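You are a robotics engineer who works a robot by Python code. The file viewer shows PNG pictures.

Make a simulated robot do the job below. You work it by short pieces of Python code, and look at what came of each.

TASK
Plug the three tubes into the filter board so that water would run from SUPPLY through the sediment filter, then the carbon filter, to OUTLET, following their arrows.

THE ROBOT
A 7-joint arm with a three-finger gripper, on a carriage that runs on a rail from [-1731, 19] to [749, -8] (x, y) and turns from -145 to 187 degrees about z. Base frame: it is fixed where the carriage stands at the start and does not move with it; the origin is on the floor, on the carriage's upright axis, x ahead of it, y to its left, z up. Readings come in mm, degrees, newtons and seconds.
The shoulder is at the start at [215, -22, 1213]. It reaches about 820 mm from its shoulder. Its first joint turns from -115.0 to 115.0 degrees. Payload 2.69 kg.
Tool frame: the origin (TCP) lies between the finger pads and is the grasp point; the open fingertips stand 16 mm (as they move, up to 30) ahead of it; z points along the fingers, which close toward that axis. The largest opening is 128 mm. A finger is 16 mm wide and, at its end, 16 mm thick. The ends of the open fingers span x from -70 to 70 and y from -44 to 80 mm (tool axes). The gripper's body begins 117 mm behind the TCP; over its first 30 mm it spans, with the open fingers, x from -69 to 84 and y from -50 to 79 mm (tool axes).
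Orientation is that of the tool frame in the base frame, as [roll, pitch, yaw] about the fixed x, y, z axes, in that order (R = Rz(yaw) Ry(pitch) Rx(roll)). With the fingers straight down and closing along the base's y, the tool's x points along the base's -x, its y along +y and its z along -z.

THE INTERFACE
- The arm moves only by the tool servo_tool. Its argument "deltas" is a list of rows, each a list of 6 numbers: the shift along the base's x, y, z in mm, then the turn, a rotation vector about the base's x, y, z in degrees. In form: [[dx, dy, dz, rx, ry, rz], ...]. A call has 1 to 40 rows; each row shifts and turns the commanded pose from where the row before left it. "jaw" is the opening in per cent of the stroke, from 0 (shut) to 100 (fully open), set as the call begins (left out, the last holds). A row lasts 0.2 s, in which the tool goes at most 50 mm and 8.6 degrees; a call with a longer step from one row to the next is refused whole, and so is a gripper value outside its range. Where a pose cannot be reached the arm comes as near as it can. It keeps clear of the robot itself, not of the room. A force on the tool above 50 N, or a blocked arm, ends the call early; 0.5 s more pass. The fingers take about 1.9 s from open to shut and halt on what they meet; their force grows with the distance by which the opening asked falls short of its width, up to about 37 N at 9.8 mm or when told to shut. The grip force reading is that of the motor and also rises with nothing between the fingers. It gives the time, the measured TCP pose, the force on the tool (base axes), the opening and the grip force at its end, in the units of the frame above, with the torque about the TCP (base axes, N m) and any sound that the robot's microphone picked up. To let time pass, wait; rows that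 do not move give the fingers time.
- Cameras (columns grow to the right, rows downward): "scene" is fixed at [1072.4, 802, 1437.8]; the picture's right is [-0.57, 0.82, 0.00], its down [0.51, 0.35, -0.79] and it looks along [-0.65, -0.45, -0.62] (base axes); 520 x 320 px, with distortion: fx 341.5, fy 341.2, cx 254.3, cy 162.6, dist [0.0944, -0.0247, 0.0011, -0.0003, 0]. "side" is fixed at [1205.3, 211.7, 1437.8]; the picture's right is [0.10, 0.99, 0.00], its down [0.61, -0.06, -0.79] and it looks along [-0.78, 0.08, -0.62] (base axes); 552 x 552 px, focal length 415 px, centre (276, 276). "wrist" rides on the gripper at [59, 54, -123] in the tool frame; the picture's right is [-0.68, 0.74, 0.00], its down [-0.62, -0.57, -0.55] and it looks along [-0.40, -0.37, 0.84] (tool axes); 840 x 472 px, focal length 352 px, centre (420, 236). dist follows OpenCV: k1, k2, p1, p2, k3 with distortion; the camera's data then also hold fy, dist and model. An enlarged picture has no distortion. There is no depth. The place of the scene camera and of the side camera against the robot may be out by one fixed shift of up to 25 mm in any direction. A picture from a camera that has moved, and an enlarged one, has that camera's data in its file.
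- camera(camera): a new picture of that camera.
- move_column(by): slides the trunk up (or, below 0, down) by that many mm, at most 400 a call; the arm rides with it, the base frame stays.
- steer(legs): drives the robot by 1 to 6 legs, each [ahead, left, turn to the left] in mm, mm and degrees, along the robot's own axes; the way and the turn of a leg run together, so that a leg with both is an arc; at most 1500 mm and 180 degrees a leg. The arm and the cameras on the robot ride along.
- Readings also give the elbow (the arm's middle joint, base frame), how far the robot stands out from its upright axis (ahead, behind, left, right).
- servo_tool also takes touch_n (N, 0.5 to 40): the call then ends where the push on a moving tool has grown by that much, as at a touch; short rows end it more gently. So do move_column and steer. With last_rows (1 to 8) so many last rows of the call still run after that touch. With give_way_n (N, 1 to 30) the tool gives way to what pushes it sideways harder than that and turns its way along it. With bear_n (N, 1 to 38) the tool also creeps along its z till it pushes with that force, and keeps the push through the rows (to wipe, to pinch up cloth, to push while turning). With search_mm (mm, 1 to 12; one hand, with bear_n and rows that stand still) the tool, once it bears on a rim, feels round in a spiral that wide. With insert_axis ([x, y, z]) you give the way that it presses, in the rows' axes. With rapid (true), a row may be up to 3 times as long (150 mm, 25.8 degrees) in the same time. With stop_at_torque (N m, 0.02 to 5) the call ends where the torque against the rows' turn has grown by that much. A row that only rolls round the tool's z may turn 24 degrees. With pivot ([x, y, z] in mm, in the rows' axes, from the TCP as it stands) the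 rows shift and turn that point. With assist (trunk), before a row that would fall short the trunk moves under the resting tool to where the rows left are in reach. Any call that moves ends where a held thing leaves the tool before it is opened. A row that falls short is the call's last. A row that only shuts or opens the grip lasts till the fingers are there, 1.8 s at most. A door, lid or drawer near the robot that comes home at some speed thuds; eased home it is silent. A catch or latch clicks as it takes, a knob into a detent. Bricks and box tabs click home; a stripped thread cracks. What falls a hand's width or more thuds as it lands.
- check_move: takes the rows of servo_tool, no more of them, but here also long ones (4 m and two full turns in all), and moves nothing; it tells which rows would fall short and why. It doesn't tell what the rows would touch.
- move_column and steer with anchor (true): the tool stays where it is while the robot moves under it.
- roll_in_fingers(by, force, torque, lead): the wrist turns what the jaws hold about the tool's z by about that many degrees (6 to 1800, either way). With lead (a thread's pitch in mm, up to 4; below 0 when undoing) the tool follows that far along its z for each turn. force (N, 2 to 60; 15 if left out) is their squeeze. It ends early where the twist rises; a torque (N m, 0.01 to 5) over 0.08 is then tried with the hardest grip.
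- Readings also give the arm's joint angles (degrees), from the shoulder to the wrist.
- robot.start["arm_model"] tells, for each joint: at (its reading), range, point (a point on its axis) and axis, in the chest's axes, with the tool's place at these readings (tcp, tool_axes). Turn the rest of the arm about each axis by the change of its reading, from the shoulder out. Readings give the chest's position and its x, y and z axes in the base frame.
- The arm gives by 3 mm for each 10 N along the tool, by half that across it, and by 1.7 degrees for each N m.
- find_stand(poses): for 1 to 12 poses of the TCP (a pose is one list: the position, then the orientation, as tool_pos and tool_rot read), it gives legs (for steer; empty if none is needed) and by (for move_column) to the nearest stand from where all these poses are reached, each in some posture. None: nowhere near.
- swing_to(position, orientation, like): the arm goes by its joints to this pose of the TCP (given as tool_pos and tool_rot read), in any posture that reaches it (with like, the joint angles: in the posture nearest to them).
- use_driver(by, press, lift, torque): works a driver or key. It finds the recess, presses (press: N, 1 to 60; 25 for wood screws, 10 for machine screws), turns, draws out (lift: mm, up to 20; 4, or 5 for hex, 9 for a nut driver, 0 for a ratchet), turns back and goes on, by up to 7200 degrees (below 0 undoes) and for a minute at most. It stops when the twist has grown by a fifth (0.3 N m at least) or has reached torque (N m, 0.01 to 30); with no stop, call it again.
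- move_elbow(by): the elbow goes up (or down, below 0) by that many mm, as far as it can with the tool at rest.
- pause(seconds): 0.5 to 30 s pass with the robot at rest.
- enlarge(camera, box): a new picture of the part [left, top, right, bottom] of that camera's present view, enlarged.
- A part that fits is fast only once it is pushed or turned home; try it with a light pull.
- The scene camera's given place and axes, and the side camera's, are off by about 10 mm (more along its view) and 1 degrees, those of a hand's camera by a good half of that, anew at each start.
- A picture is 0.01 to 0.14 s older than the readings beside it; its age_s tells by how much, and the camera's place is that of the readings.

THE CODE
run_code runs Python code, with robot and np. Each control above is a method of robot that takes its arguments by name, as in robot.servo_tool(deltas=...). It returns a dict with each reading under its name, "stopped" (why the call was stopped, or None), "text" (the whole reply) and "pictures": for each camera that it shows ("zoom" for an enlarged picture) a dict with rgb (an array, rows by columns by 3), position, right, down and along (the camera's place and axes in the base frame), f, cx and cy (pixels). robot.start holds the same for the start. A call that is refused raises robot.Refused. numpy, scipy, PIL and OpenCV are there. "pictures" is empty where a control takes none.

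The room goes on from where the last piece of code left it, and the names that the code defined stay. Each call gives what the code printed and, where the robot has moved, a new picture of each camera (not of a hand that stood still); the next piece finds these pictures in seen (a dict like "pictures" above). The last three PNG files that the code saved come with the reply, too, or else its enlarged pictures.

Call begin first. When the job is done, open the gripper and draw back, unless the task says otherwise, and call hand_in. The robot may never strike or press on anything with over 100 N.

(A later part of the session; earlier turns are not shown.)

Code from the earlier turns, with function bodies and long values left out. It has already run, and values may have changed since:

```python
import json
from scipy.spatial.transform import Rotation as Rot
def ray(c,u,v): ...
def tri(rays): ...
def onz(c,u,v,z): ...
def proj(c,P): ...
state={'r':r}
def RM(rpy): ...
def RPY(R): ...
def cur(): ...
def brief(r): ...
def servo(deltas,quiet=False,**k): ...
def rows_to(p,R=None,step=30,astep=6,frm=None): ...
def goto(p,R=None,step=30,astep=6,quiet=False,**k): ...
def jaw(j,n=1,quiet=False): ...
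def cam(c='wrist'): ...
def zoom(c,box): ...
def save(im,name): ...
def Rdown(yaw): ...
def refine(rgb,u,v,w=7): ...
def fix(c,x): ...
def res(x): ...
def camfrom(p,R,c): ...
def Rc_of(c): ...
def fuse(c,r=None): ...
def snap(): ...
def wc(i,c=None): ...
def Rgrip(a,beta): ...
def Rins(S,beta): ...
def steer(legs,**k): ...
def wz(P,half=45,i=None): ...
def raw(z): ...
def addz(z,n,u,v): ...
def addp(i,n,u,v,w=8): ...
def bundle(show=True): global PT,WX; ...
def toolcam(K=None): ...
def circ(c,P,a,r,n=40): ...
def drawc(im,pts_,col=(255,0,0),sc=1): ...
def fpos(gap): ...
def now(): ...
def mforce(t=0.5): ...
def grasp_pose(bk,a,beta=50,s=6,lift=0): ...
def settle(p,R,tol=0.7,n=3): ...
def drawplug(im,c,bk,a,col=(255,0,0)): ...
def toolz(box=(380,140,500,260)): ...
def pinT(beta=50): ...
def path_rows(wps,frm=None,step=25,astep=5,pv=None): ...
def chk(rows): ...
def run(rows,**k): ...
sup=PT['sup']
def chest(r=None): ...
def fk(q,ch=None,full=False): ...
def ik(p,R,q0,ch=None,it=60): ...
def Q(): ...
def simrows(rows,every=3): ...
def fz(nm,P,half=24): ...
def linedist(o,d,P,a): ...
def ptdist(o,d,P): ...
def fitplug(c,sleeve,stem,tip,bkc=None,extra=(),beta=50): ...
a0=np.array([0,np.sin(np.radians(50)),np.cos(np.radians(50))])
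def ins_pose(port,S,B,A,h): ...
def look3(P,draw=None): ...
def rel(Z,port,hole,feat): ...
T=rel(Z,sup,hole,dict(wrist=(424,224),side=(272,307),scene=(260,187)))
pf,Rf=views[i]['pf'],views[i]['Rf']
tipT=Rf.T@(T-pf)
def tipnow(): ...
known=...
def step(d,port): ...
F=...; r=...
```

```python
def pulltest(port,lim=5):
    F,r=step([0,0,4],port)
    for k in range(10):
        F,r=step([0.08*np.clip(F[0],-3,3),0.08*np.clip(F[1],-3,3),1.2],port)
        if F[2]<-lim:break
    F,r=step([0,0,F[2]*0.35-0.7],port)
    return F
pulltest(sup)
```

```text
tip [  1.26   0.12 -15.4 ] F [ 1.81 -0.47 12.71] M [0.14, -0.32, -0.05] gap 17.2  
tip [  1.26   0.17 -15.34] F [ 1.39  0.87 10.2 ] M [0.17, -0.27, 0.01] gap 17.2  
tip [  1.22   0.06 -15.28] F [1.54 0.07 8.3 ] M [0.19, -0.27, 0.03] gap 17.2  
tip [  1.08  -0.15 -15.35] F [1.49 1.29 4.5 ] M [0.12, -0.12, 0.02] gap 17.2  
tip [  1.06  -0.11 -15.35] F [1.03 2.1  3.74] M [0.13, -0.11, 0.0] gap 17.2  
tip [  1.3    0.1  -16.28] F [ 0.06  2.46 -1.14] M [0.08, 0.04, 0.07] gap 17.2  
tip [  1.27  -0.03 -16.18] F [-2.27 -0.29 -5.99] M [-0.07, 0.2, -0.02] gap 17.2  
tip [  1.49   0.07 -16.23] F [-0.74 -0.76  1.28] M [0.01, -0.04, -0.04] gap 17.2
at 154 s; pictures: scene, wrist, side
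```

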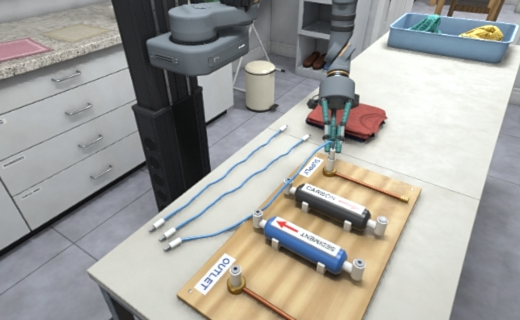

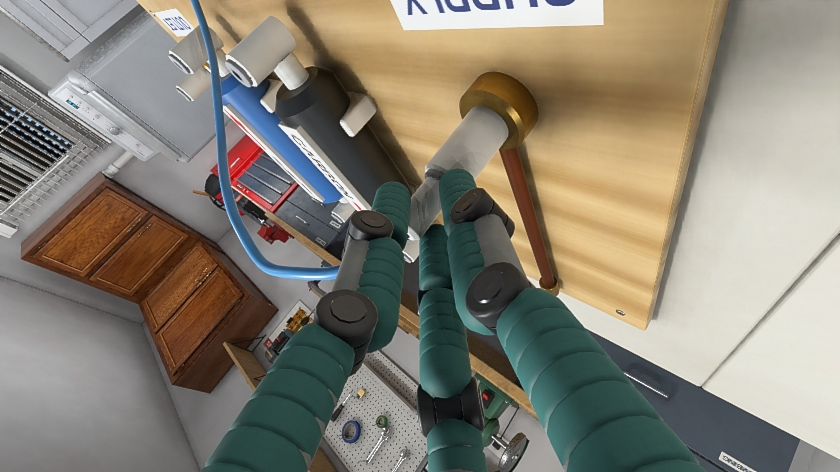

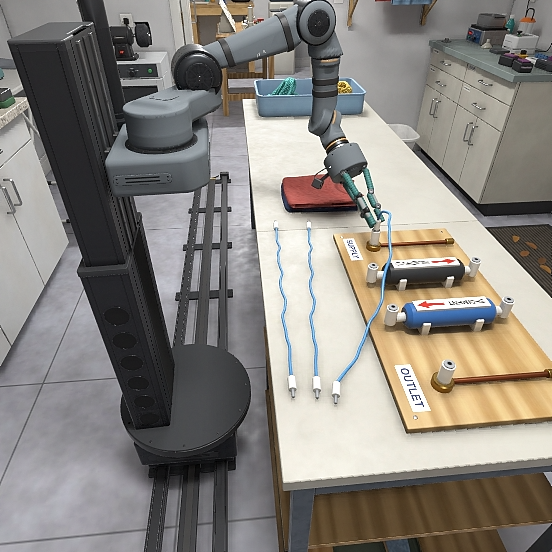

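```python
def release(back=50,up=60):
    jaw(24,2)
    p,R=cur();d=-R[:,2]
    servo([list(d*5)+[0,0,0]]*3+[list(d*(back-15)/2)+[0,0,0]]*2+[[0,0,up/2,0,0,0]]*2)
release()
zs=zoom('side',[270,190,470,420])
for yaw,q0 in((90,[0,0,30,120,0,40,-170]),(90,[0,0,30,120,0,40,170]),(90,[0,0,30,120,-90,60,-90]),(90,[0,0,30,120,90,-60,90]),(90,[0,0,30,120,90,60,90]),(90,[0,0,30,120,-90,-60,-90])):
    for bx in (450,600,720):
        ch=(np.array([bx,-5,1211.]),chest()[1])
        pg,Rg=grasp_pose([745,360,808.5],[1,-0.3,0])
        R1=Rins([0.8,-0.6],50);p1=PT['sR']+[0,0,30]-R1@pinT()
        a_=ik(pg,Rg,q0,ch);b_=ik(p1,R1,q0,ch)
        print(bx,np.round(a_[0]),round(a_[1]),'|',np.round(b_[0]),round(b_[1]))
```

```text
t 156.8 pos [311.8, 546.1, 901.7] rot [-127.8, -0.7, -64.7] F [0.7, -0.3, -0.1] M [0.02, -0.07, 0.03] gap 31.2 gf 0.0 J [-57.7, 49.6, 64.4, 112.6, 93.5, -60.2, -78.4] stop: None
    ['mean force: [-0.57, -0.13, 1.15]', "joints allow a turn about the tool's z of: [250.0, -100.0]"]
t 158.7 pos [277.1, 527.7, 990.1] rot [-127.9, -0.7, -64.4] F [0.1, 0.0, 0.3] M [-0.01, -0.04, -0.02] gap 31.2 gf 0.1 J [-59.6, 45.3, 46.5, 121.4, 106.7, -59.8, -90.2] stop: None
    ["joints allow a turn about the tool's z of: [270.0, -90.0]"]
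450 [  18.    5.   70.  133. -133.   55.  -71.] 0 | [  51.  -19.  103.    2.   24.   91. -172.] 147
600 [   6.  -16.   71.  137. -110.   41.  -55.] 0 | [  78.  -69.   96.   15.   38.   63. -172.] 90
720 [-11. -16.  69. 131. -78.  33. -68.] 0 | [  78.  -83.   93.   23.   45.   48. -172.] 63
450 [-112.  135.   94.   32.  -68.   64.  172.] 118 | [ 34.   2.  86.  38.  34.  79. 131.] 0
600 [-112.  135.   83.   57.  -67.   64.  172.] 92 | [ 21.   4.  70.  80.  62.  58. 114.] 0
720 [-112.  134.   79.   67.  -60.   66.  172.] 152 | [  9.   4.  66.  92.  82.  51. 105.] 0
450 [  23.   -4.   70.  133. -130.   53.  -70.] 0 | [  51.  -20.  104.    2.   24.   91. -172.] 148
600 [   3.  -10.   71.  137. -113.   42.  -54.] 0 | [  76.  -67.  105.    2.   30.   70. -172.] 79
720 [-16.  -7.  70. 131. -83.  34. -66.] 0 | [  77.  -81.  103.    2.   33.   57. -172.] 22
450 [ 17.   7.  70. 133.  76. -55. 137.] 0 | [  23.    1.   70.    9.  164. -126.    7.] 578
600 [ -3.  -0.  71. 137.  86. -45. 148.] 0 | [  14.   -1.   61.   23.  164. -131.   33.] 623
720 [-20.  -2.  70. 131. 112. -35. 132.] 0 | [-58.  75.  46.  45. 164. -79.  57.] 497
450 [-112.  135.   94.   32.  -68.   64.  172.] 117 | [ 35.   1.  86.  38.  34.  79. 131.] 0
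600 [-19.  28.  71. 135.  82. -50. 142.] 0 | [ 21.   3.  70.  80.  62.  58. 114.] 0
720 [-112.  135.   76.   73.  -59.   61.  172.] 164 | [ 10.   3.  66.  92.  82.  51. 105.] 0
450 [ -64.  108.   74.   87. -102.   41. -131.] 0 | [  34.    3.   86.   38. -101.  -79.   -4.] 0
600 [ -80.  102.   71.   99.  -94.   47. -118.] 0 | [ 20.   6.  70.  79. -87. -58. -35.] 0
720 [ -75.   78.   69.  109.  -85.   47. -104.] 0 | [  8.   5.  66.  92. -71. -51. -48.] 0
at 159 s; pictures: scene, wrist, side, 201_zoom.png
```

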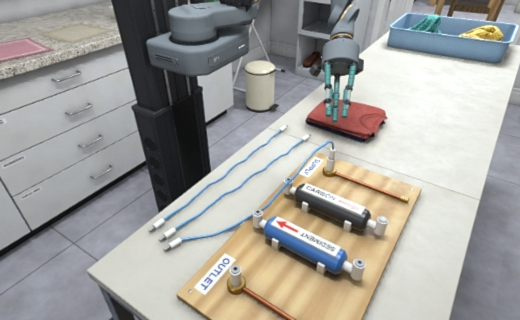

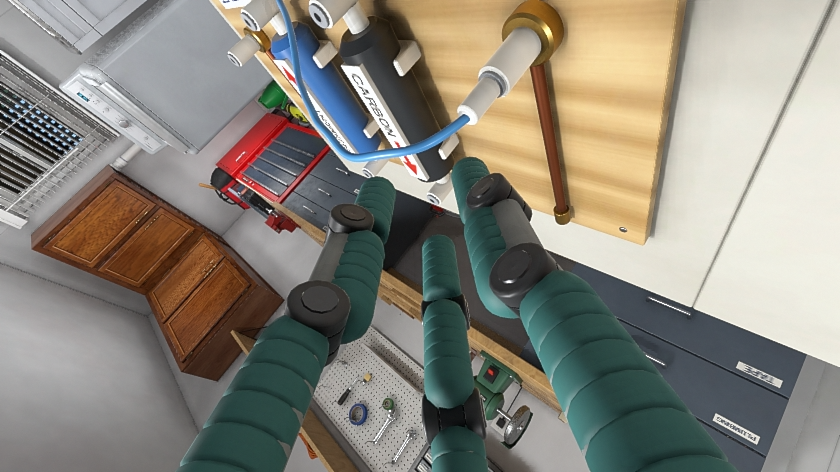

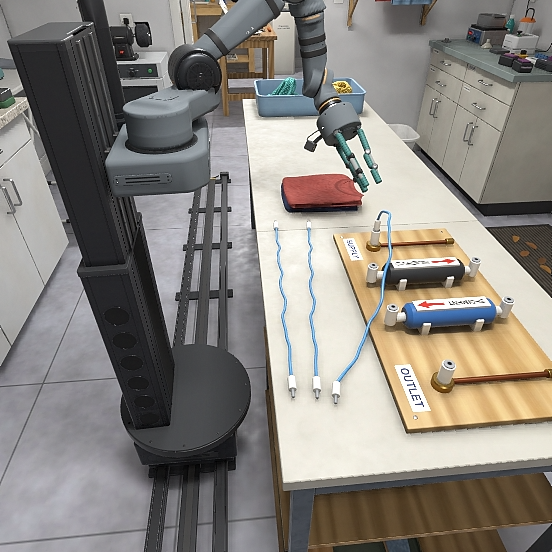

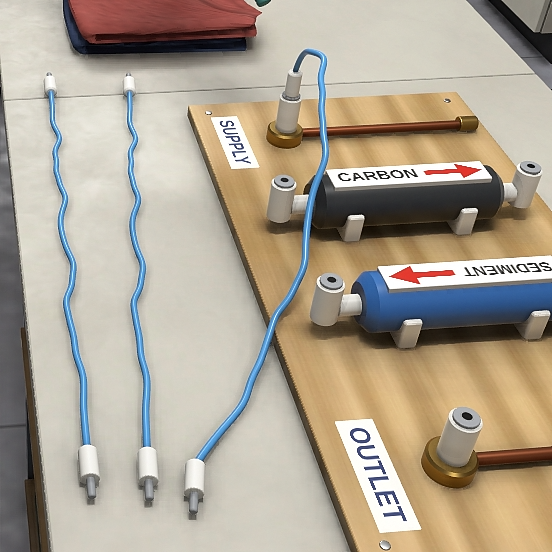

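```python
def swing(p,R,like):
    r=robot.swing_to(position=[float(x) for x in p],orientation=[float(x) for x in RPY(R)],like=[float(x) for x in like]);state['r']=r;brief(r);return r
def simswing(q2,n=9):
    for t in np.linspace(0,1,n):
        p,R=fk(Q()*(1-t)+np.array(q2)*t);print(np.round(p),np.round(R[:,2],2))
servo([[0,0,40,0,0,0]]*2)
steer([[0,-300,0]])
pg,Rg=grasp_pose([745,365,808.5],[1,-0.1,0])
p=np.array([740,400,1030.]);R=Rgrip([1,-0.1,0],50)
q,e=ik(p,R,[6,-16,71,137,-110,41,-55]);print(q,e);simswing(q)
```

```text
t 159.6 pos [276.7, 528.4, 1072.0] rot [-128.3, -0.7, -64.6] F [0.1, 0.3, 0.1] M [0.04, 0.0, 0.02] gap 31.2 gf 0.1 J [-57.0, 41.8, 32.0, 123.5, 117.8, -61.4, -105.4] stop: None
    ["joints allow a turn about the tool's z of: [300.0, -70.0]"]
t 162.1 pos [579.4, 524.7, 1072.0] rot [-127.9, -0.7, -64.7] F [-0.9, -0.2, 0.6] M [-0.01, -0.01, 0.0] gap 31.2 gf 0.0 J [-57.0, 41.8, 32.2, 123.3, 117.9, -61.7, -105.2] stop: None
base [604.7, -7.1, 91.5]
[  -2.53   -4.65   21.9   147.    -79.26   49.96 -115.7 ] 19.35578298767752
[ 581.  526. 1071.] [ 0.72  0.33 -0.62]
[ 544.  594. 1060.] [ 0.52  0.55 -0.65]
[ 495.  622. 1041.] [ 0.27  0.63 -0.73]
[ 456.  605. 1014.] [ 0.05  0.56 -0.82]
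[447. 555. 987.] [-0.06  0.38 -0.92]
[480. 490. 969.] [-0.03  0.16 -0.99]
[551. 435. 969.] [ 0.14 -0.03 -0.99]
[644. 408. 991.] [ 0.39 -0.1  -0.92]
[ 737.  417. 1032.] [ 0.63 -0.03 -0.77]
at 162 s; pictures: scene, wrist, side
```

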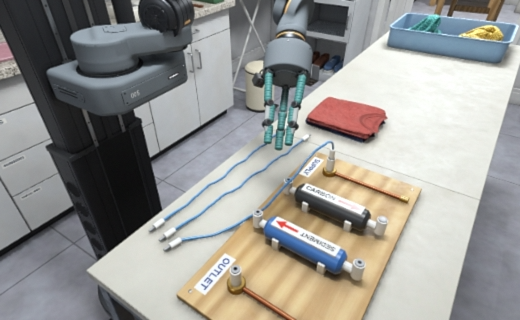

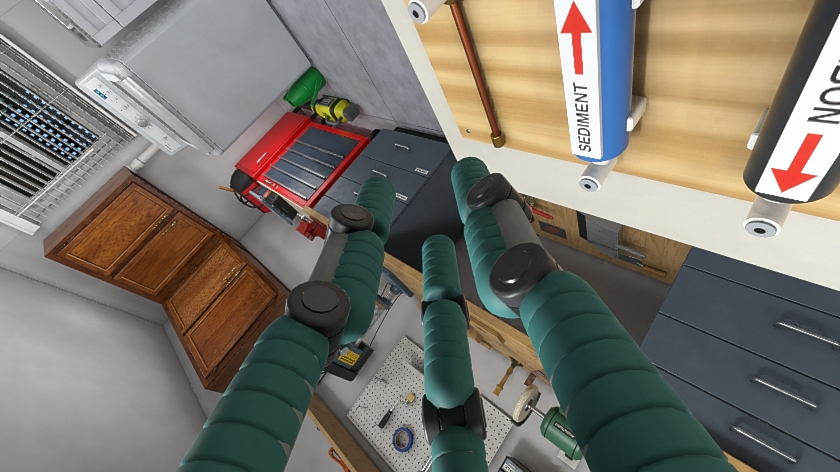

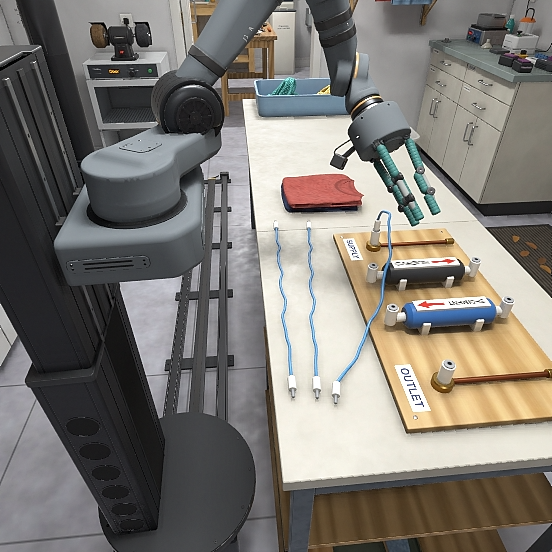

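```python
def column(by,**k):
    r=robot.move_column(by=by,**k);state['r']=r;brief(r);print('chest',r['chest position']);return r
column(70)
p=np.array([740,430,1060.]);R=Rgrip([1,-0.1,0],50)
q,e=ik(p,R,[-20,20,30,137,-90,45,-100]);print(q,e);simswing(q)
if e<1:
    swing(p,R,q)
    goto([720,375,900],R,jaw=50)
    i1=snap()
```

```text
t 163.5 pos [578.3, 526.0, 1140.2] rot [-127.9, -0.7, -64.7] F [0.4, 0.0, 0.4] M [-0.02, 0.02, -0.02] gap 31.2 gf 0.1 J [-57.2, 41.9, 32.4, 123.3, 117.9, -61.7, -105.2] stop: None
chest [604.5, -6.9, 1287.7]
[ -16.93   20.22   34.63  140.72  -92.94   47.16 -109.46] 0.00036153206563428096
[ 579.  525. 1141.] [ 0.72  0.33 -0.62]
[ 548.  593. 1125.] [ 0.53  0.55 -0.65]
[ 503.  621. 1098.] [ 0.29  0.62 -0.73]
[ 468.  604. 1062.] [ 0.08  0.55 -0.83]
[ 461.  552. 1029.] [-0.03  0.35 -0.94]
[ 494.  487. 1008.] [ 0.01  0.12 -0.99]
[ 564.  434. 1007.] [ 0.17 -0.07 -0.98]
[ 653.  412. 1026.] [ 0.41 -0.14 -0.9 ]
[ 740.  430. 1060.] [ 0.64 -0.06 -0.77]
t 168.6 pos [740.7, 431.1, 1059.5] rot [140.1, -0.1, 84.3] F [0.0, 0.7, -0.2] M [0.02, 0.0, -0.01] gap 31.2 gf 0.1 J [-14.5, 16.6, 34.2, 141.6, -92.4, 47.0, -108.5] stop: None
t 170.3 pos [718.8, 374.8, 900.1] rot [139.9, 0.1, 84.2] F [-0.5, 0.6, 0.8] M [0.0, 0.01, 0.03] gap 64.0 gf 0.1 J [-18.0, 16.5, 73.4, 138.7, -130.8, 53.0, -56.7] stop: None
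    ["joints allow a turn about the tool's z of: [300.0, -120.0]"]
at 170 s; pictures: scene, wrist, side
```

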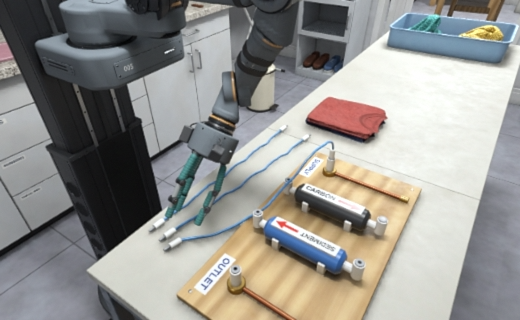

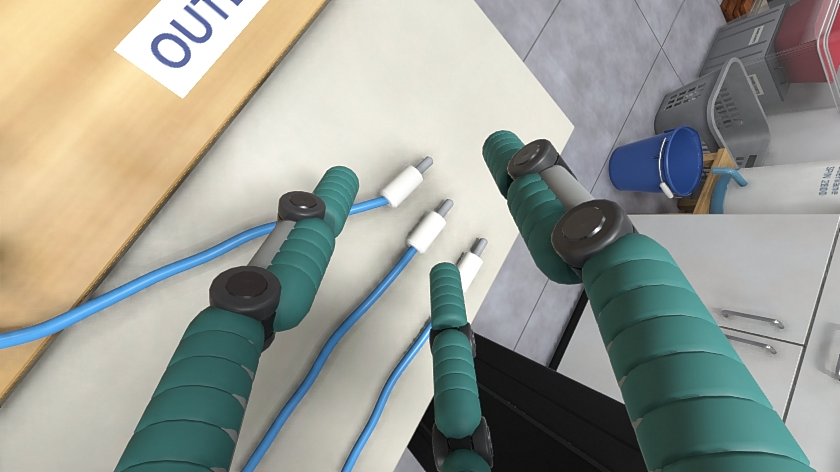

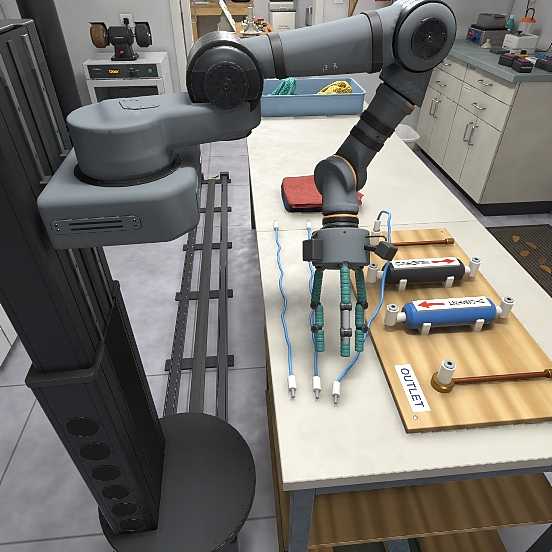

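```python
P=onz(wc(i1),403,187,808.5);print(P,onz(wc(i1),427,231,808.5))
z=wz(P,40,i1)
```

```text
[760.78 363.65 808.5 ] [746.77 332.43 808.5 ]
at 170 s; pictures: 211_zoom.png
```

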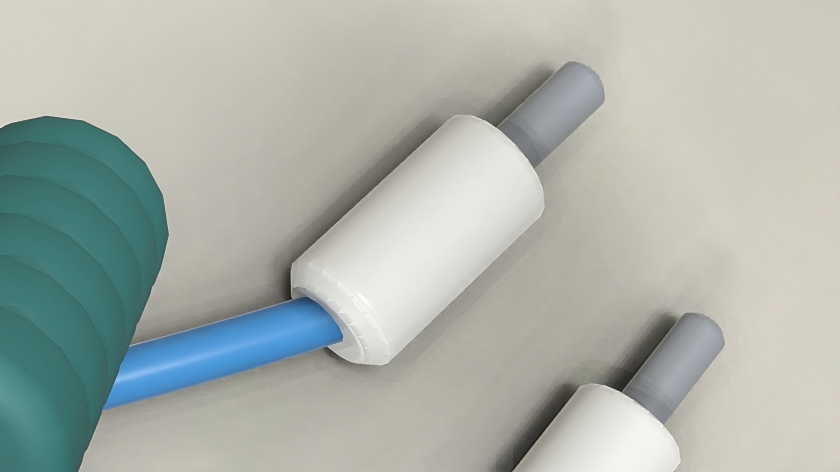

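```python
def plug_from(z,bkp,frp,tipp,zz=808.5):
    b=onz(z,*bkp,zz);f=onz(z,*frp,zz);t=onz(z,*tipp,zz)
    a=(t-b)/np.linalg.norm(t-b);print('bk',b,'a',np.round(a,3),np.round((f-b)/np.linalg.norm(f-b),3),'len',np.linalg.norm(f-b),np.linalg.norm(t-b));return b,a
bk,a=plug_from(z,(340,312),(499,161),(586,81))
def hover(bk,a,j=21,s=7):
    pg,Rg=grasp_pose(bk,a,s=s)
    goto(pg+[0,0,45],Rg,jaw=j,quiet=True)
    goto(pg+[0,0,17],Rg);settle(pg+[0,0,17],Rg,tol=1.0,n=1)
    z=wz(bk+15*a,60);im=z['rgb'].copy();drawplug(im,z,bk,a);save(im,'a.png');return pg,Rg,z
pg,Rg,z=hover(bk,a)
```

```text
bk [748.43 367.76 808.5 ] a [ 0.97 -0.25  0.  ] [ 0.97 -0.25  0.  ] len 26.005922146413745 40.8494931743058
t 171.9 pos [748.1, 367.6, 849.6] rot [140.2, -0.2, 75.3] F [0.3, -0.3, 0.6] M [0.01, -0.02, 0.01] gap 27.3 gf 0.0 J [-13.4, 18.0, 82.2, 126.4, -125.2, 49.8, -59.0] stop: None
    ["joints allow a turn about the tool's z of: [310.0, -120.0]"]
at [746.71 369.21 851.34] err [-0.38 -0.91 -0.99]
at 172 s; pictures: scene, wrist, side, a.png
```

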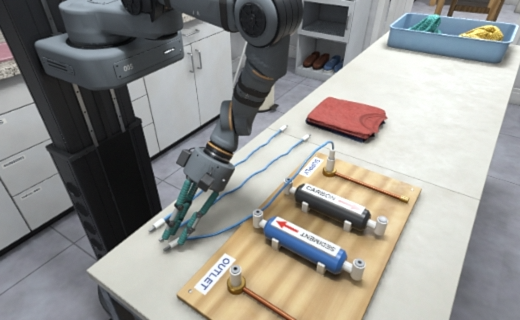

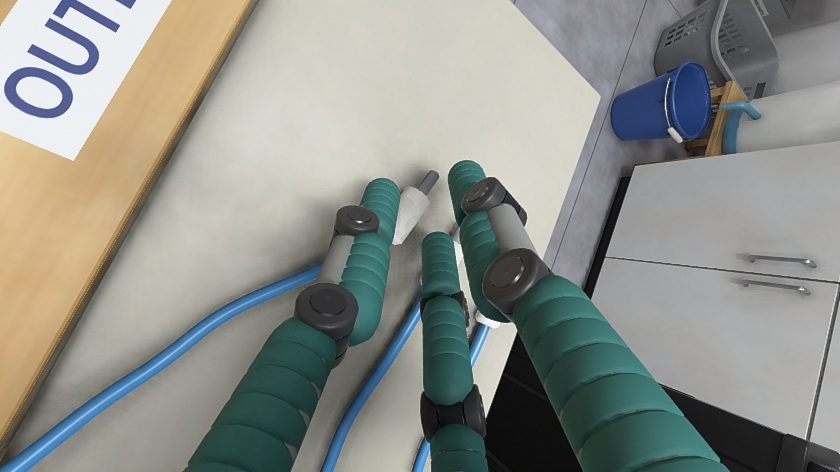

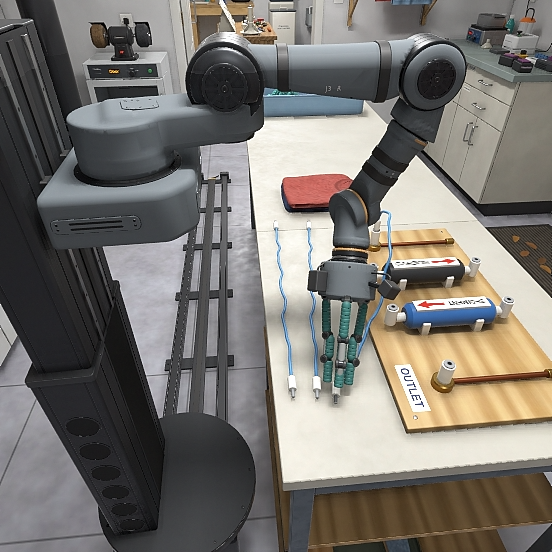

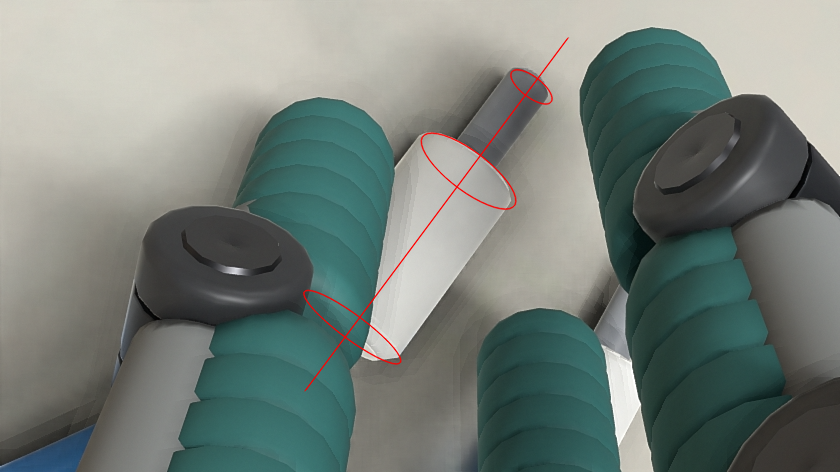

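```python
def pinch(pg):
    servo([[0,0,-7,0,0,0]],quiet=True)
    r=servo([[0,0,-1,0,0,0]]*14,touch_n=3)
    pf=now()[0];print('touch at',pf,'expected',pg)
    if abs(pf[2]-pg[2]-0.8)>2.2:
        print('UNEXPECTED');return False
    servo([[0,0,-1.8,0,0,0],[0]*6,[0]*6])
    jaw(12,quiet=True);jaw(0,1);return True
if pinch(pg):
    servo([[0,0,5,0,0,0]]*4+[[-4,2,15,0,0,0]]*3)
tz=toolz((322,140,536,260))
```

```text
t 176.1 pos [746.8, 368.0, 834.4] rot [139.8, 0.0, 75.3] F [-0.6, 0.6, 0.6] M [-0.01, 0.03, -0.01] gap 27.3 gf 0.1 J [-13.4, 17.5, 85.4, 123.1, -124.2, 49.5, -59.5] stop: stopped in row 13: the force on the tool changed by as much as was asked; the commanded pose now lies on the row's line, as far along as the tool got
    ["joints allow a turn about the tool's z of: [310.0, -110.0]", "stopped in row 13: the force on the tool changed by as much as was asked; the commanded pose now lies on the row's line, as far along as the tool got"]
touch at [745.67 368.1  834.23] expected [746.33 368.3  833.34]
t 176.7 pos [746.8, 368.1, 834.2] rot [139.8, 0.1, 75.3] F [-1.9, -1.0, 6.0] M [-0.04, 0.0, -0.02] gap 27.2 gf 0.1 J [-13.4, 17.5, 85.5, 122.9, -124.0, 49.5, -59.7] stop: None
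    ['mean force: [-1.69, -0.42, 6.55]', "joints allow a turn about the tool's z of: [310.0, -110.0]"]
t 183.1 pos [746.6, 368.9, 832.3] rot [139.8, 0.0, 75.3] F [-0.1, 0.2, 0.9] M [0.01, -0.01, 0.02] gap 17.2 gf 36.8 J [-13.3, 17.4, 85.8, 122.6, -124.1, 49.5, -59.7] stop: None
    ['mean force: [0.1, -0.02, -0.13]', "joints allow a turn about the tool's z of: [310.0, -110.0]"]
t 185.0 pos [733.6, 373.3, 898.2] rot [140.1, -0.1, 75.4] F [-0.5, 0.1, -0.1] M [0.01, 0.02, 0.01] gap 17.2 gf 36.7 J [-14.8, 16.5, 71.8, 133.8, -119.1, 47.2, -62.2] stop: None
    ["joints allow a turn about the tool's z of: [310.0, -110.0]"]
at 185 s; pictures: scene, wrist, side, 227_zoom.png
```

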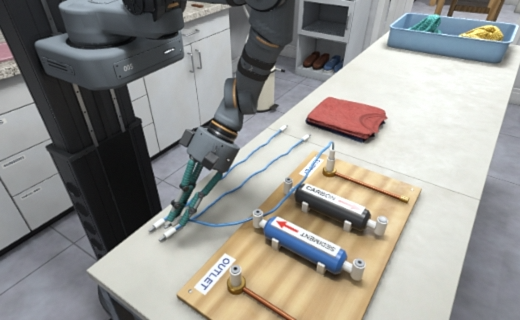

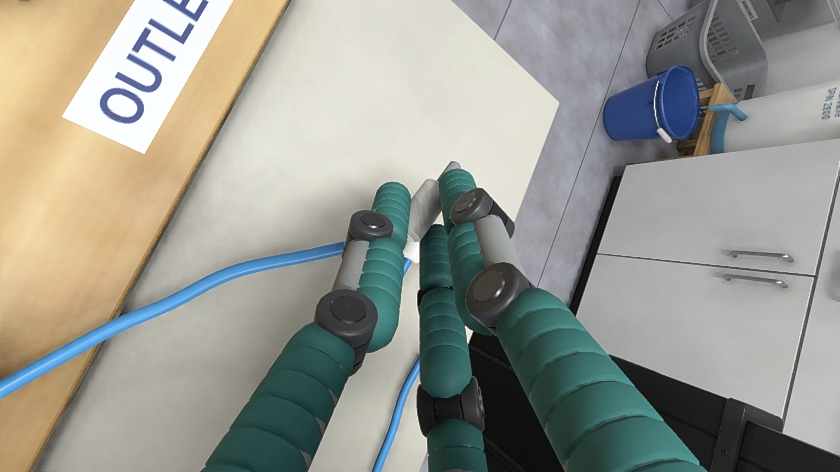

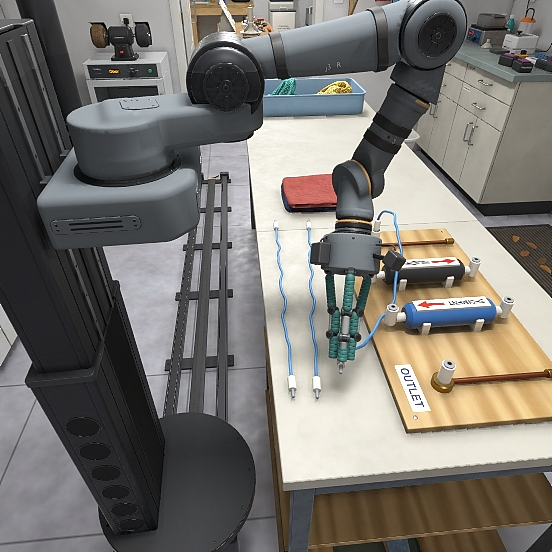

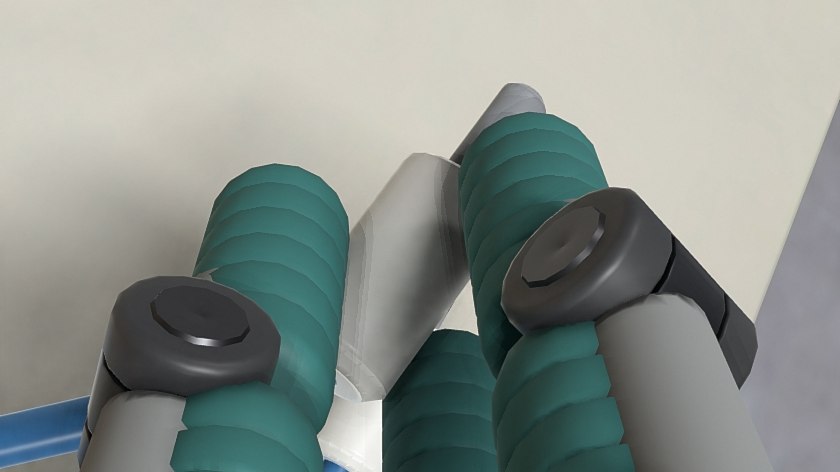

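```python
def jrows(qa,qb,frm=None,n=None):
    # rows following a joint-space line; returns rows and end pose
    n=n or int(np.ceil(np.abs(qb-qa).max()/4))
    pl,Rl=fk(qa);rows=[]
    for k in range(1,n+1):
        p,R=fk(qa+(qb-qa)*k/n);rows.append(list(p-pl)+list(Rot.from_matrix(R@Rl.T).as_rotvec(degrees=True)));pl,Rl=p,R
    return rows
def showj(qa,qb,anchor,n=9):
    for t in np.linspace(0,1,n):
        p,R=fk(qa+(qb-qa)*t);P=p+R@pinT();print(np.round(P),'plug dir',np.round(R@a0,2),'dist',round(np.linalg.norm(P-anchor)))
Rn=cur()[1]
rows1=path_rows([([700,440,980],Rn),([690,520,1000],Rn)])
qa=Q();p,R=fk(qa)
for d in rows1:
    p=p+d[:3];qa,e=ik(p,R,qa)
print(qa,e)
S=[0.8,-0.6];R1=Rins(S,50)
qb,e=ik(np.array([630,690,990])-R1@pinT(),R1,[20,6,70,79,-87,-58,-35]);print(qb,e)
showj(qa,qb,sup+[0,0,28])
rows2=jrows(qa,qb);print(len(rows1),len(rows2));chk(rows1+rows2)
```

```text
[ -17.01   11.3    50.21  106.2   -65.29   61.6  -134.43] 0.0027243719265472146
[ 18.78   9.47  61.87  98.01 -81.72 -57.78 -48.11] 0.007374787621009526
[ 690.  522. 1000.] plug dir [ 0.97 -0.25 -0.  ] dist 371
[700. 577. 969.] plug dir [ 0.96 -0.23 -0.15] dist 374
[701. 625. 946.] plug dir [ 0.93 -0.2  -0.32] dist 377
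[695. 665. 932.] plug dir [ 0.86 -0.15 -0.49] dist 380
[684. 695. 927.] plug dir [ 0.75 -0.1  -0.66] dist 379
[670. 713. 931.] plug dir [ 0.6  -0.05 -0.8 ] dist 373
[654. 718. 943.] plug dir [ 0.42 -0.01 -0.91] dist 363
[640. 711. 963.] plug dir [ 0.21  0.01 -0.98] dist 350
[630. 690. 990.] plug dir [ 0.  0. -1.] dist 338
10 30
every row is in reach
at 187 s; pictures: scene, wrist, side
```

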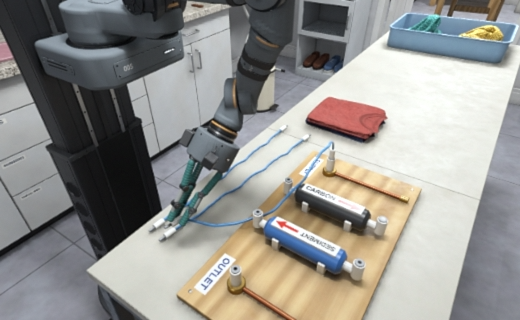

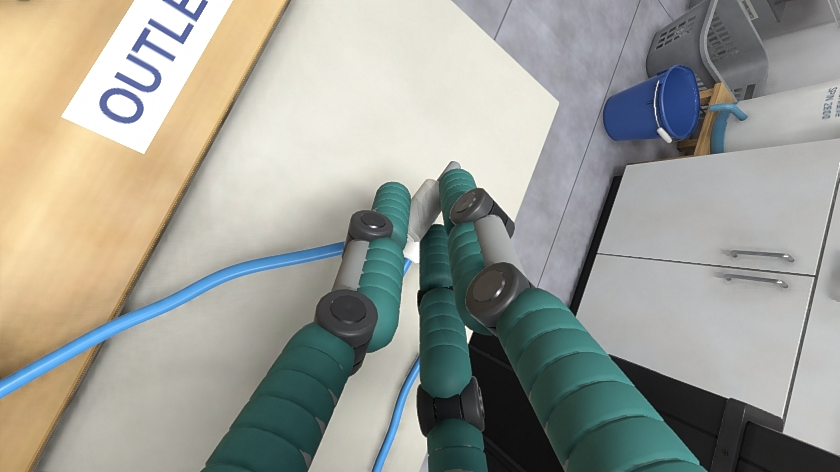

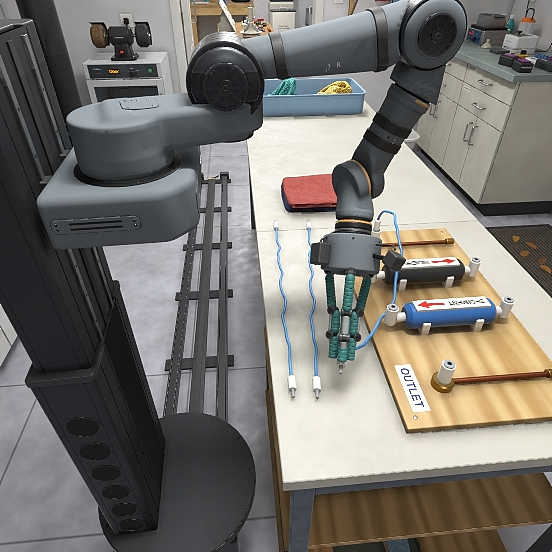

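```python
rows1=path_rows([([700,430,990],Rn),([690,510,1025],Rn)])
run(rows1)
qa=Q()
qb,e=ik(np.array([630,690,1010])-R1@pinT(),R1,[20,6,70,79,-87,-58,-35]);print(qb,e)
showj(qa,qb,sup+[0,0,28])
rows2=jrows(qa,qb);chk(rows2)
```

```text
t 191.8 pos [681.5, 512.6, 1047.4] rot [139.9, 0.0, 75.4] F [0.9, 1.5, 0.1] M [-0.02, -0.01, 0.01] gap 16.7 gf 36.6 J [-16.4, 10.4, 45.4, 109.9, -64.6, 62.8, -135.8] stop: None
    ["joints allow a turn about the tool's z of: [360.0, -30.0]"]
[ 18.91   9.26  58.28  99.82 -83.05 -58.04 -45.75] 0.020030865588413715
[ 691.  511. 1022.] plug dir [ 0.97 -0.26  0.  ] dist 380
[702. 570. 992.] plug dir [ 0.96 -0.23 -0.15] dist 380
[704. 622. 969.] plug dir [ 0.93 -0.19 -0.32] dist 383
[698. 665. 956.] plug dir [ 0.86 -0.15 -0.49] dist 385
[686. 697. 951.] plug dir [ 0.75 -0.09 -0.65] dist 384
[671. 716. 954.] plug dir [ 0.6  -0.04 -0.8 ] dist 378
[655. 721. 966.] plug dir [ 0.42  0.   -0.91] dist 369
[641. 713. 985.] plug dir [ 0.21  0.02 -0.98] dist 356
[ 630.  690. 1010.] plug dir [-0. -0. -1.] dist 344
every row is in reach
at 192 s; pictures: scene, wrist, side
```

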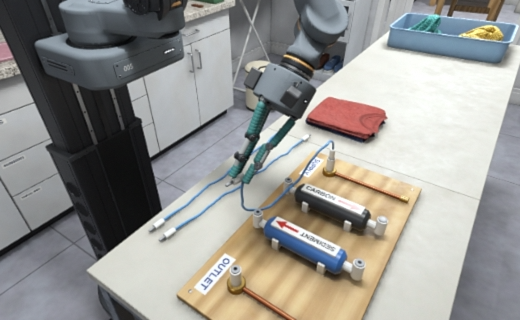

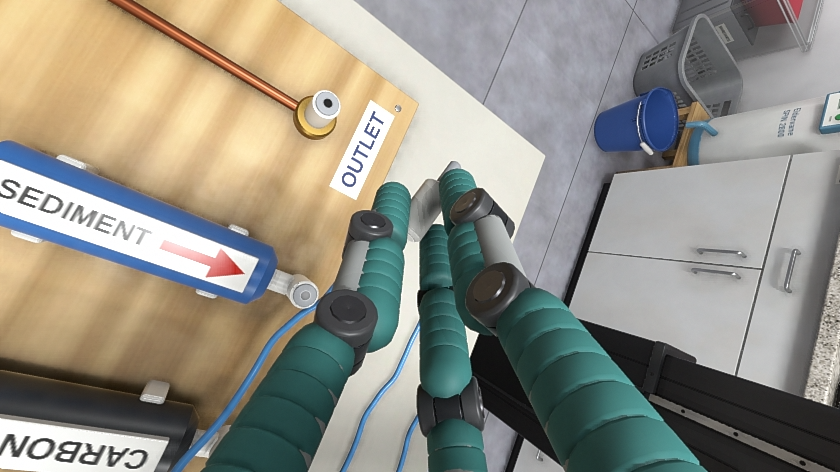

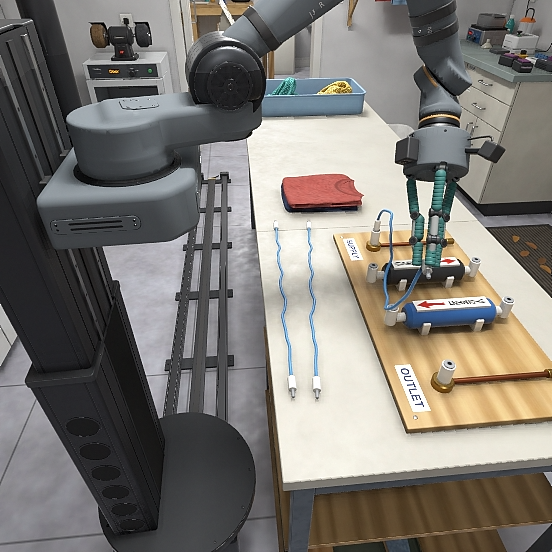

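```python
za=fz('side',PT['sL']+[0,0,30]);zb=fz('scene',PT['sL']+[0,0,30],36)
```

```text
at 194 s; pictures: 234_zoom.png, 235_zoom.png
```

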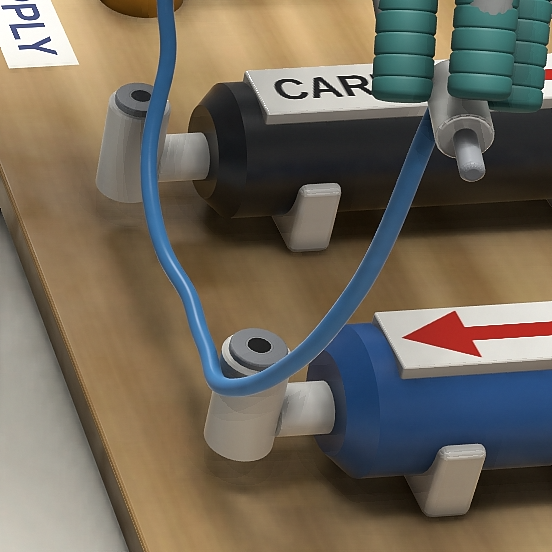

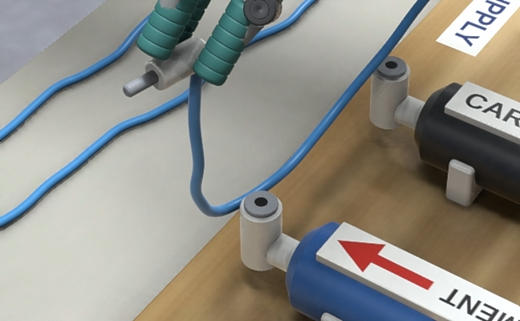

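```python
servo([[2,-2,10,0,0,0]]*6)
za=fz('side',PT['sL']+[0,0,50]);zb=fz('scene',PT['sL']+[0,0,50],36)
```

```text
t 198.0 pos [693.7, 500.6, 1107.5] rot [140.0, 0.0, 75.4] F [-0.2, 0.1, 0.4] M [0.0, 0.01, -0.01] gap 17.0 gf 37.2 J [-15.2, 10.4, 34.0, 113.6, -63.7, 68.6, -144.8] stop: None
    ["joints allow a turn about the tool's z of: [360.0, -20.0]"]
at 198 s; pictures: scene, wrist, side, 237_zoom.png, 238_zoom.png
```

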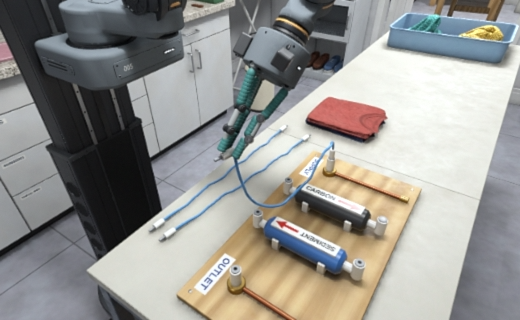

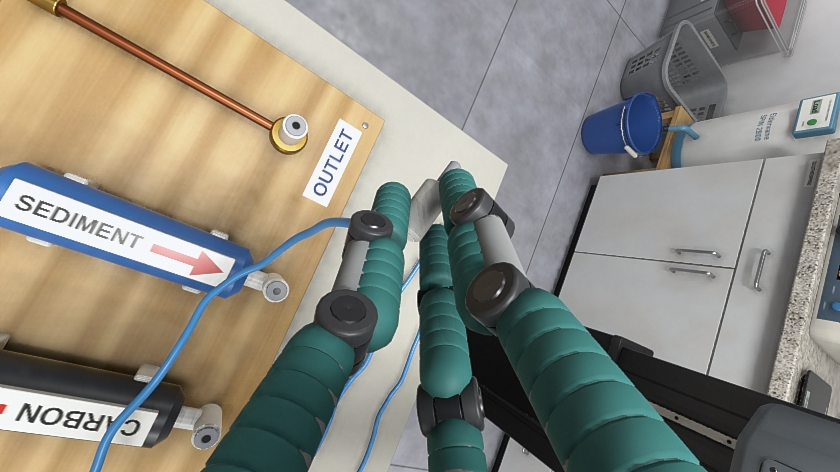

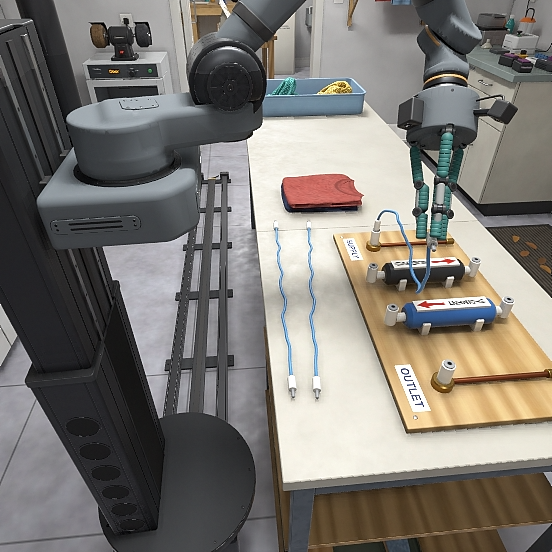

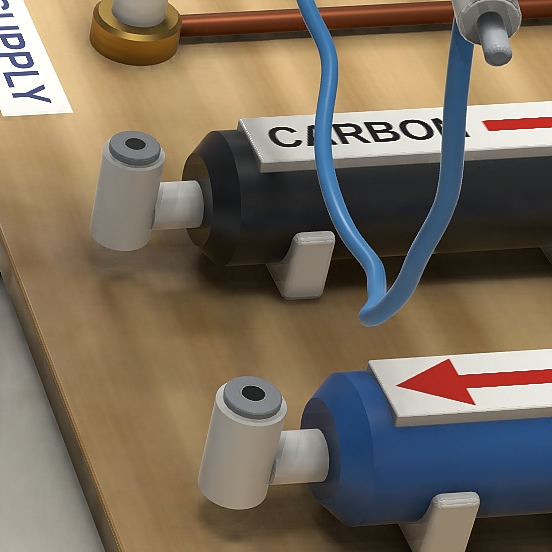

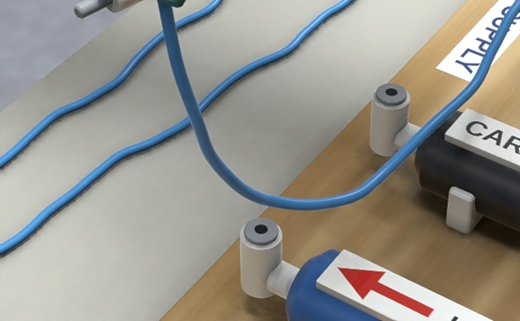

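```python
qa=Q()
qb,e=ik(np.array([640,700,1020])-R1@pinT(),R1,[20,6,70,79,-87,-58,-35]);print(qb,e)
showj(qa,qb,sup+[0,0,28])
rows2=jrows(qa,qb);r=chk(rows2)
if 'every row' in r['text']:
    run(rows2)
tz=toolz((322,140,536,260))
```

```text
[ 20.03   8.34  58.05  96.07 -86.23 -58.98 -40.35] 0.007888307170686103
[ 703.  500. 1083.] plug dir [ 0.97 -0.25  0.  ] dist 416
[ 721.  571. 1053.] plug dir [ 0.97 -0.22 -0.13] dist 417
[ 727.  633. 1030.] plug dir [ 0.95 -0.17 -0.28] dist 422
[ 723.  684. 1012.] plug dir [ 0.89 -0.11 -0.44] dist 426
[ 711.  721. 1001.] plug dir [ 0.79 -0.04 -0.61] dist 425
[693. 742. 997.] plug dir [ 0.64  0.02 -0.77] dist 417
[674. 745. 999.] plug dir [ 0.45  0.06 -0.89] dist 402
[ 655.  731. 1007.] plug dir [ 0.23  0.05 -0.97] dist 382
[ 640.  700. 1020.] plug dir [ 0.  0. -1.] dist 360
every row is in reach
t 207.4 pos [659.3, 684.2, 1032.5] rot [-129.9, -0.2, 53.3] F [0.2, -0.1, 0.5] M [0.01, -0.02, 0.0] gap 17.0 gf 36.3 J [31.2, -7.3, 57.8, 96.3, -83.2, -56.6, -40.8] stop: None
    ["joints allow a turn about the tool's z of: [210.0, -130.0]"]
at 208 s; pictures: scene, wrist, side, 242_zoom.png
```

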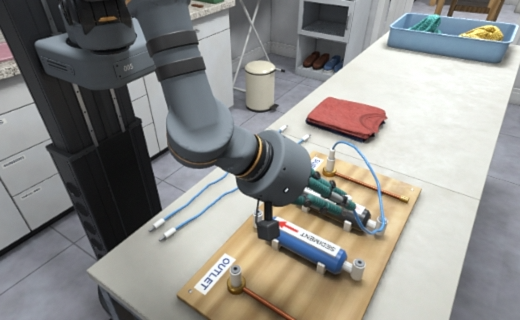

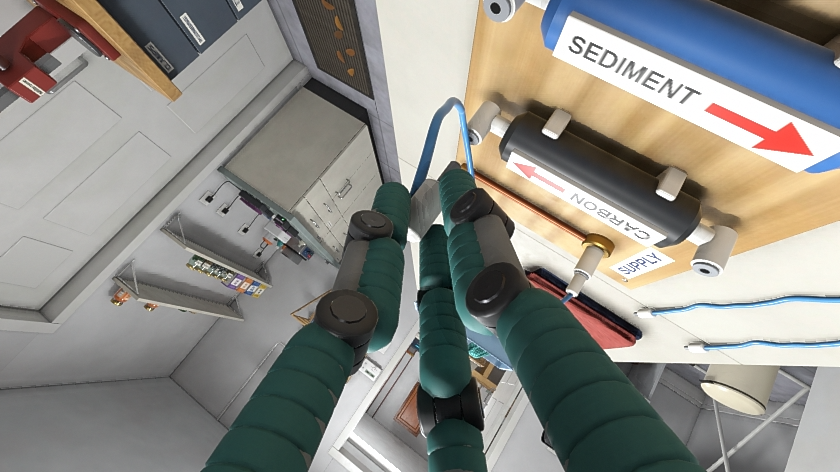

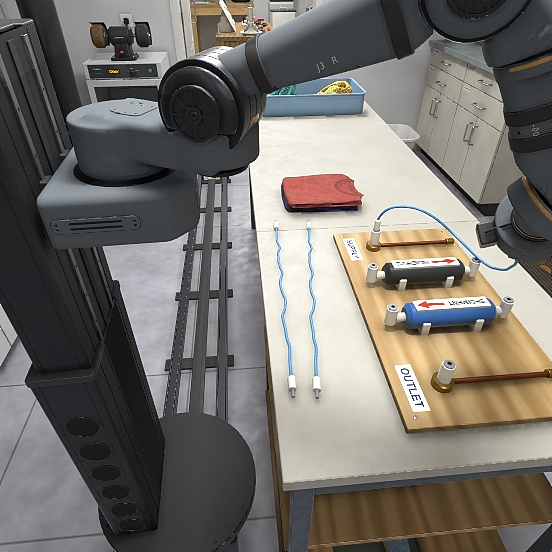

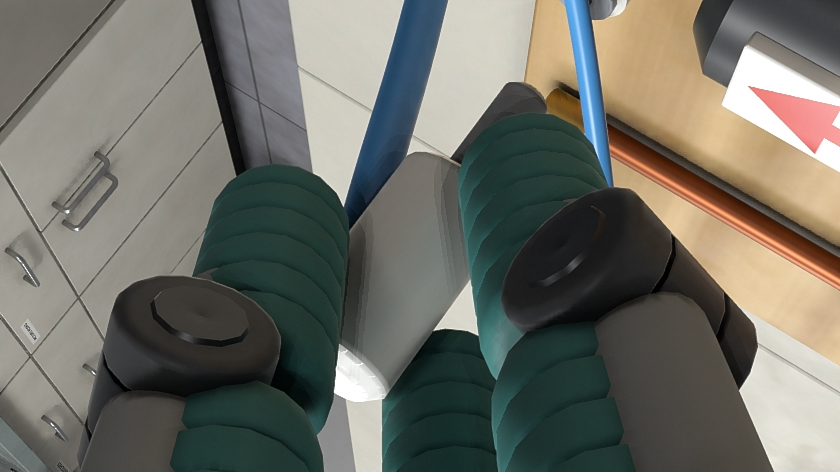

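```python
sR=PT['sR']
b53=np.radians(52);A=np.array([0,np.sin(b53),np.cos(b53)])
tipT=np.array([1.0,19.2,45.5]);B=tipT-41*A
p,R=ins_pose(sR,S,B,A,70);rows=rows_to(p,R,step=15);chk(rows);run(rows)
```

```text
every row is in reach
t 211.2 pos [645.4, 726.8, 982.8] rot [-128.1, 0.1, 52.8] F [0.8, -0.2, -0.1] M [0.01, 0.01, -0.04] gap 17.0 gf 37.2 J [28.7, -7.0, 71.1, 79.8, -82.2, -57.7, -36.7] stop: None
    ["joints allow a turn about the tool's z of: [200.0, -190.0]"]
at 211 s; pictures: scene, wrist, side
```

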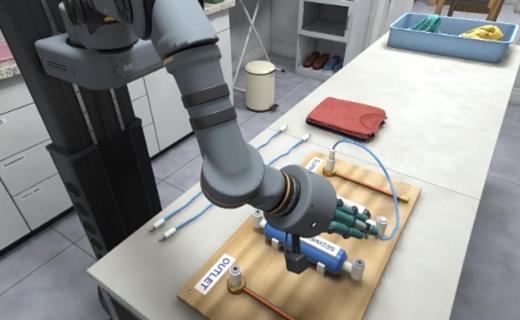

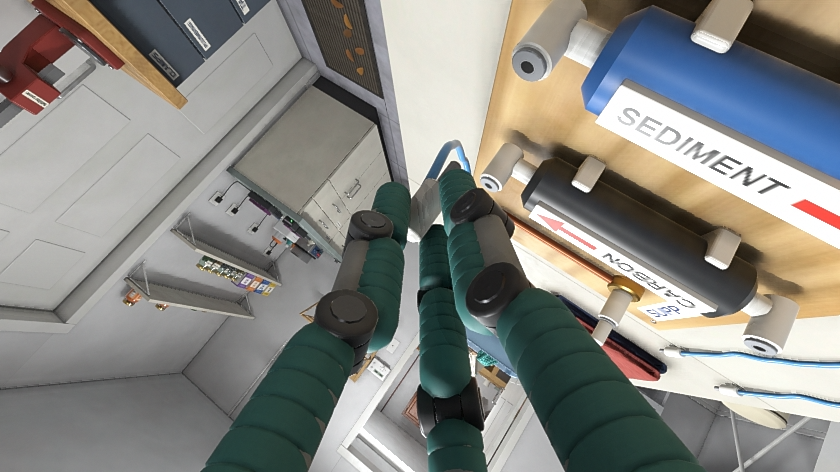

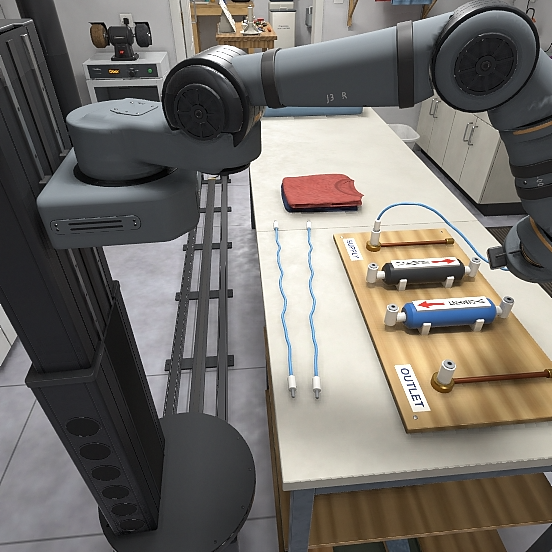

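```python
p,R=ins_pose(sR,S,B,A,10);goto(p,R,step=12);settle(p,R,tol=1.0,n=1)
Z,i=look3(sR+[0,0,10])
```

```text
t 215.0 pos [644.6, 727.4, 925.8] rot [-128.2, 0.2, 53.4] F [0.0, -0.5, 0.3] M [-0.02, 0.0, 0.02] gap 17.0 gf 37.1 J [28.1, -6.3, 82.1, 70.0, -81.7, -58.1, -38.1] stop: None
    ["joints allow a turn about the tool's z of: [210.0, -180.0]"]
at [644.27 726.99 924.83] err [ 0.74  0.03 -0.52]
Traceback (most recent call last):
  File "code41", line 3, in <module>
    Z,i=look3(sR+[0,0,10])
        ~~~~~^^^^^^^^^^^^^
  File "code23", line 13, in look3
    for nm in('side','scene'):Z[nm]=fz(nm,P+[0,0,15])
                                    ~~^^^^^^^^^^^^^^^
  File "code22", line 17, in fz
    z=zoom(nm,b);d=fix(z,FX[nm]);d.pop('dist',None);return d
  File "code4", line 29, in zoom
    def zoom(c,box): return robot.enlarge(camera=c,box=[int(b) for b in box])['pictures']['zoom']
                            ~~~~~~~~~~~~~^^^^^^^^^^^^^^^^^^^^^^^^^^^^^^^^^^^^
Refused: 559 is not a number from 0 to 552
at 217 s; pictures: scene, wrist, side, 252_zoom.png
```

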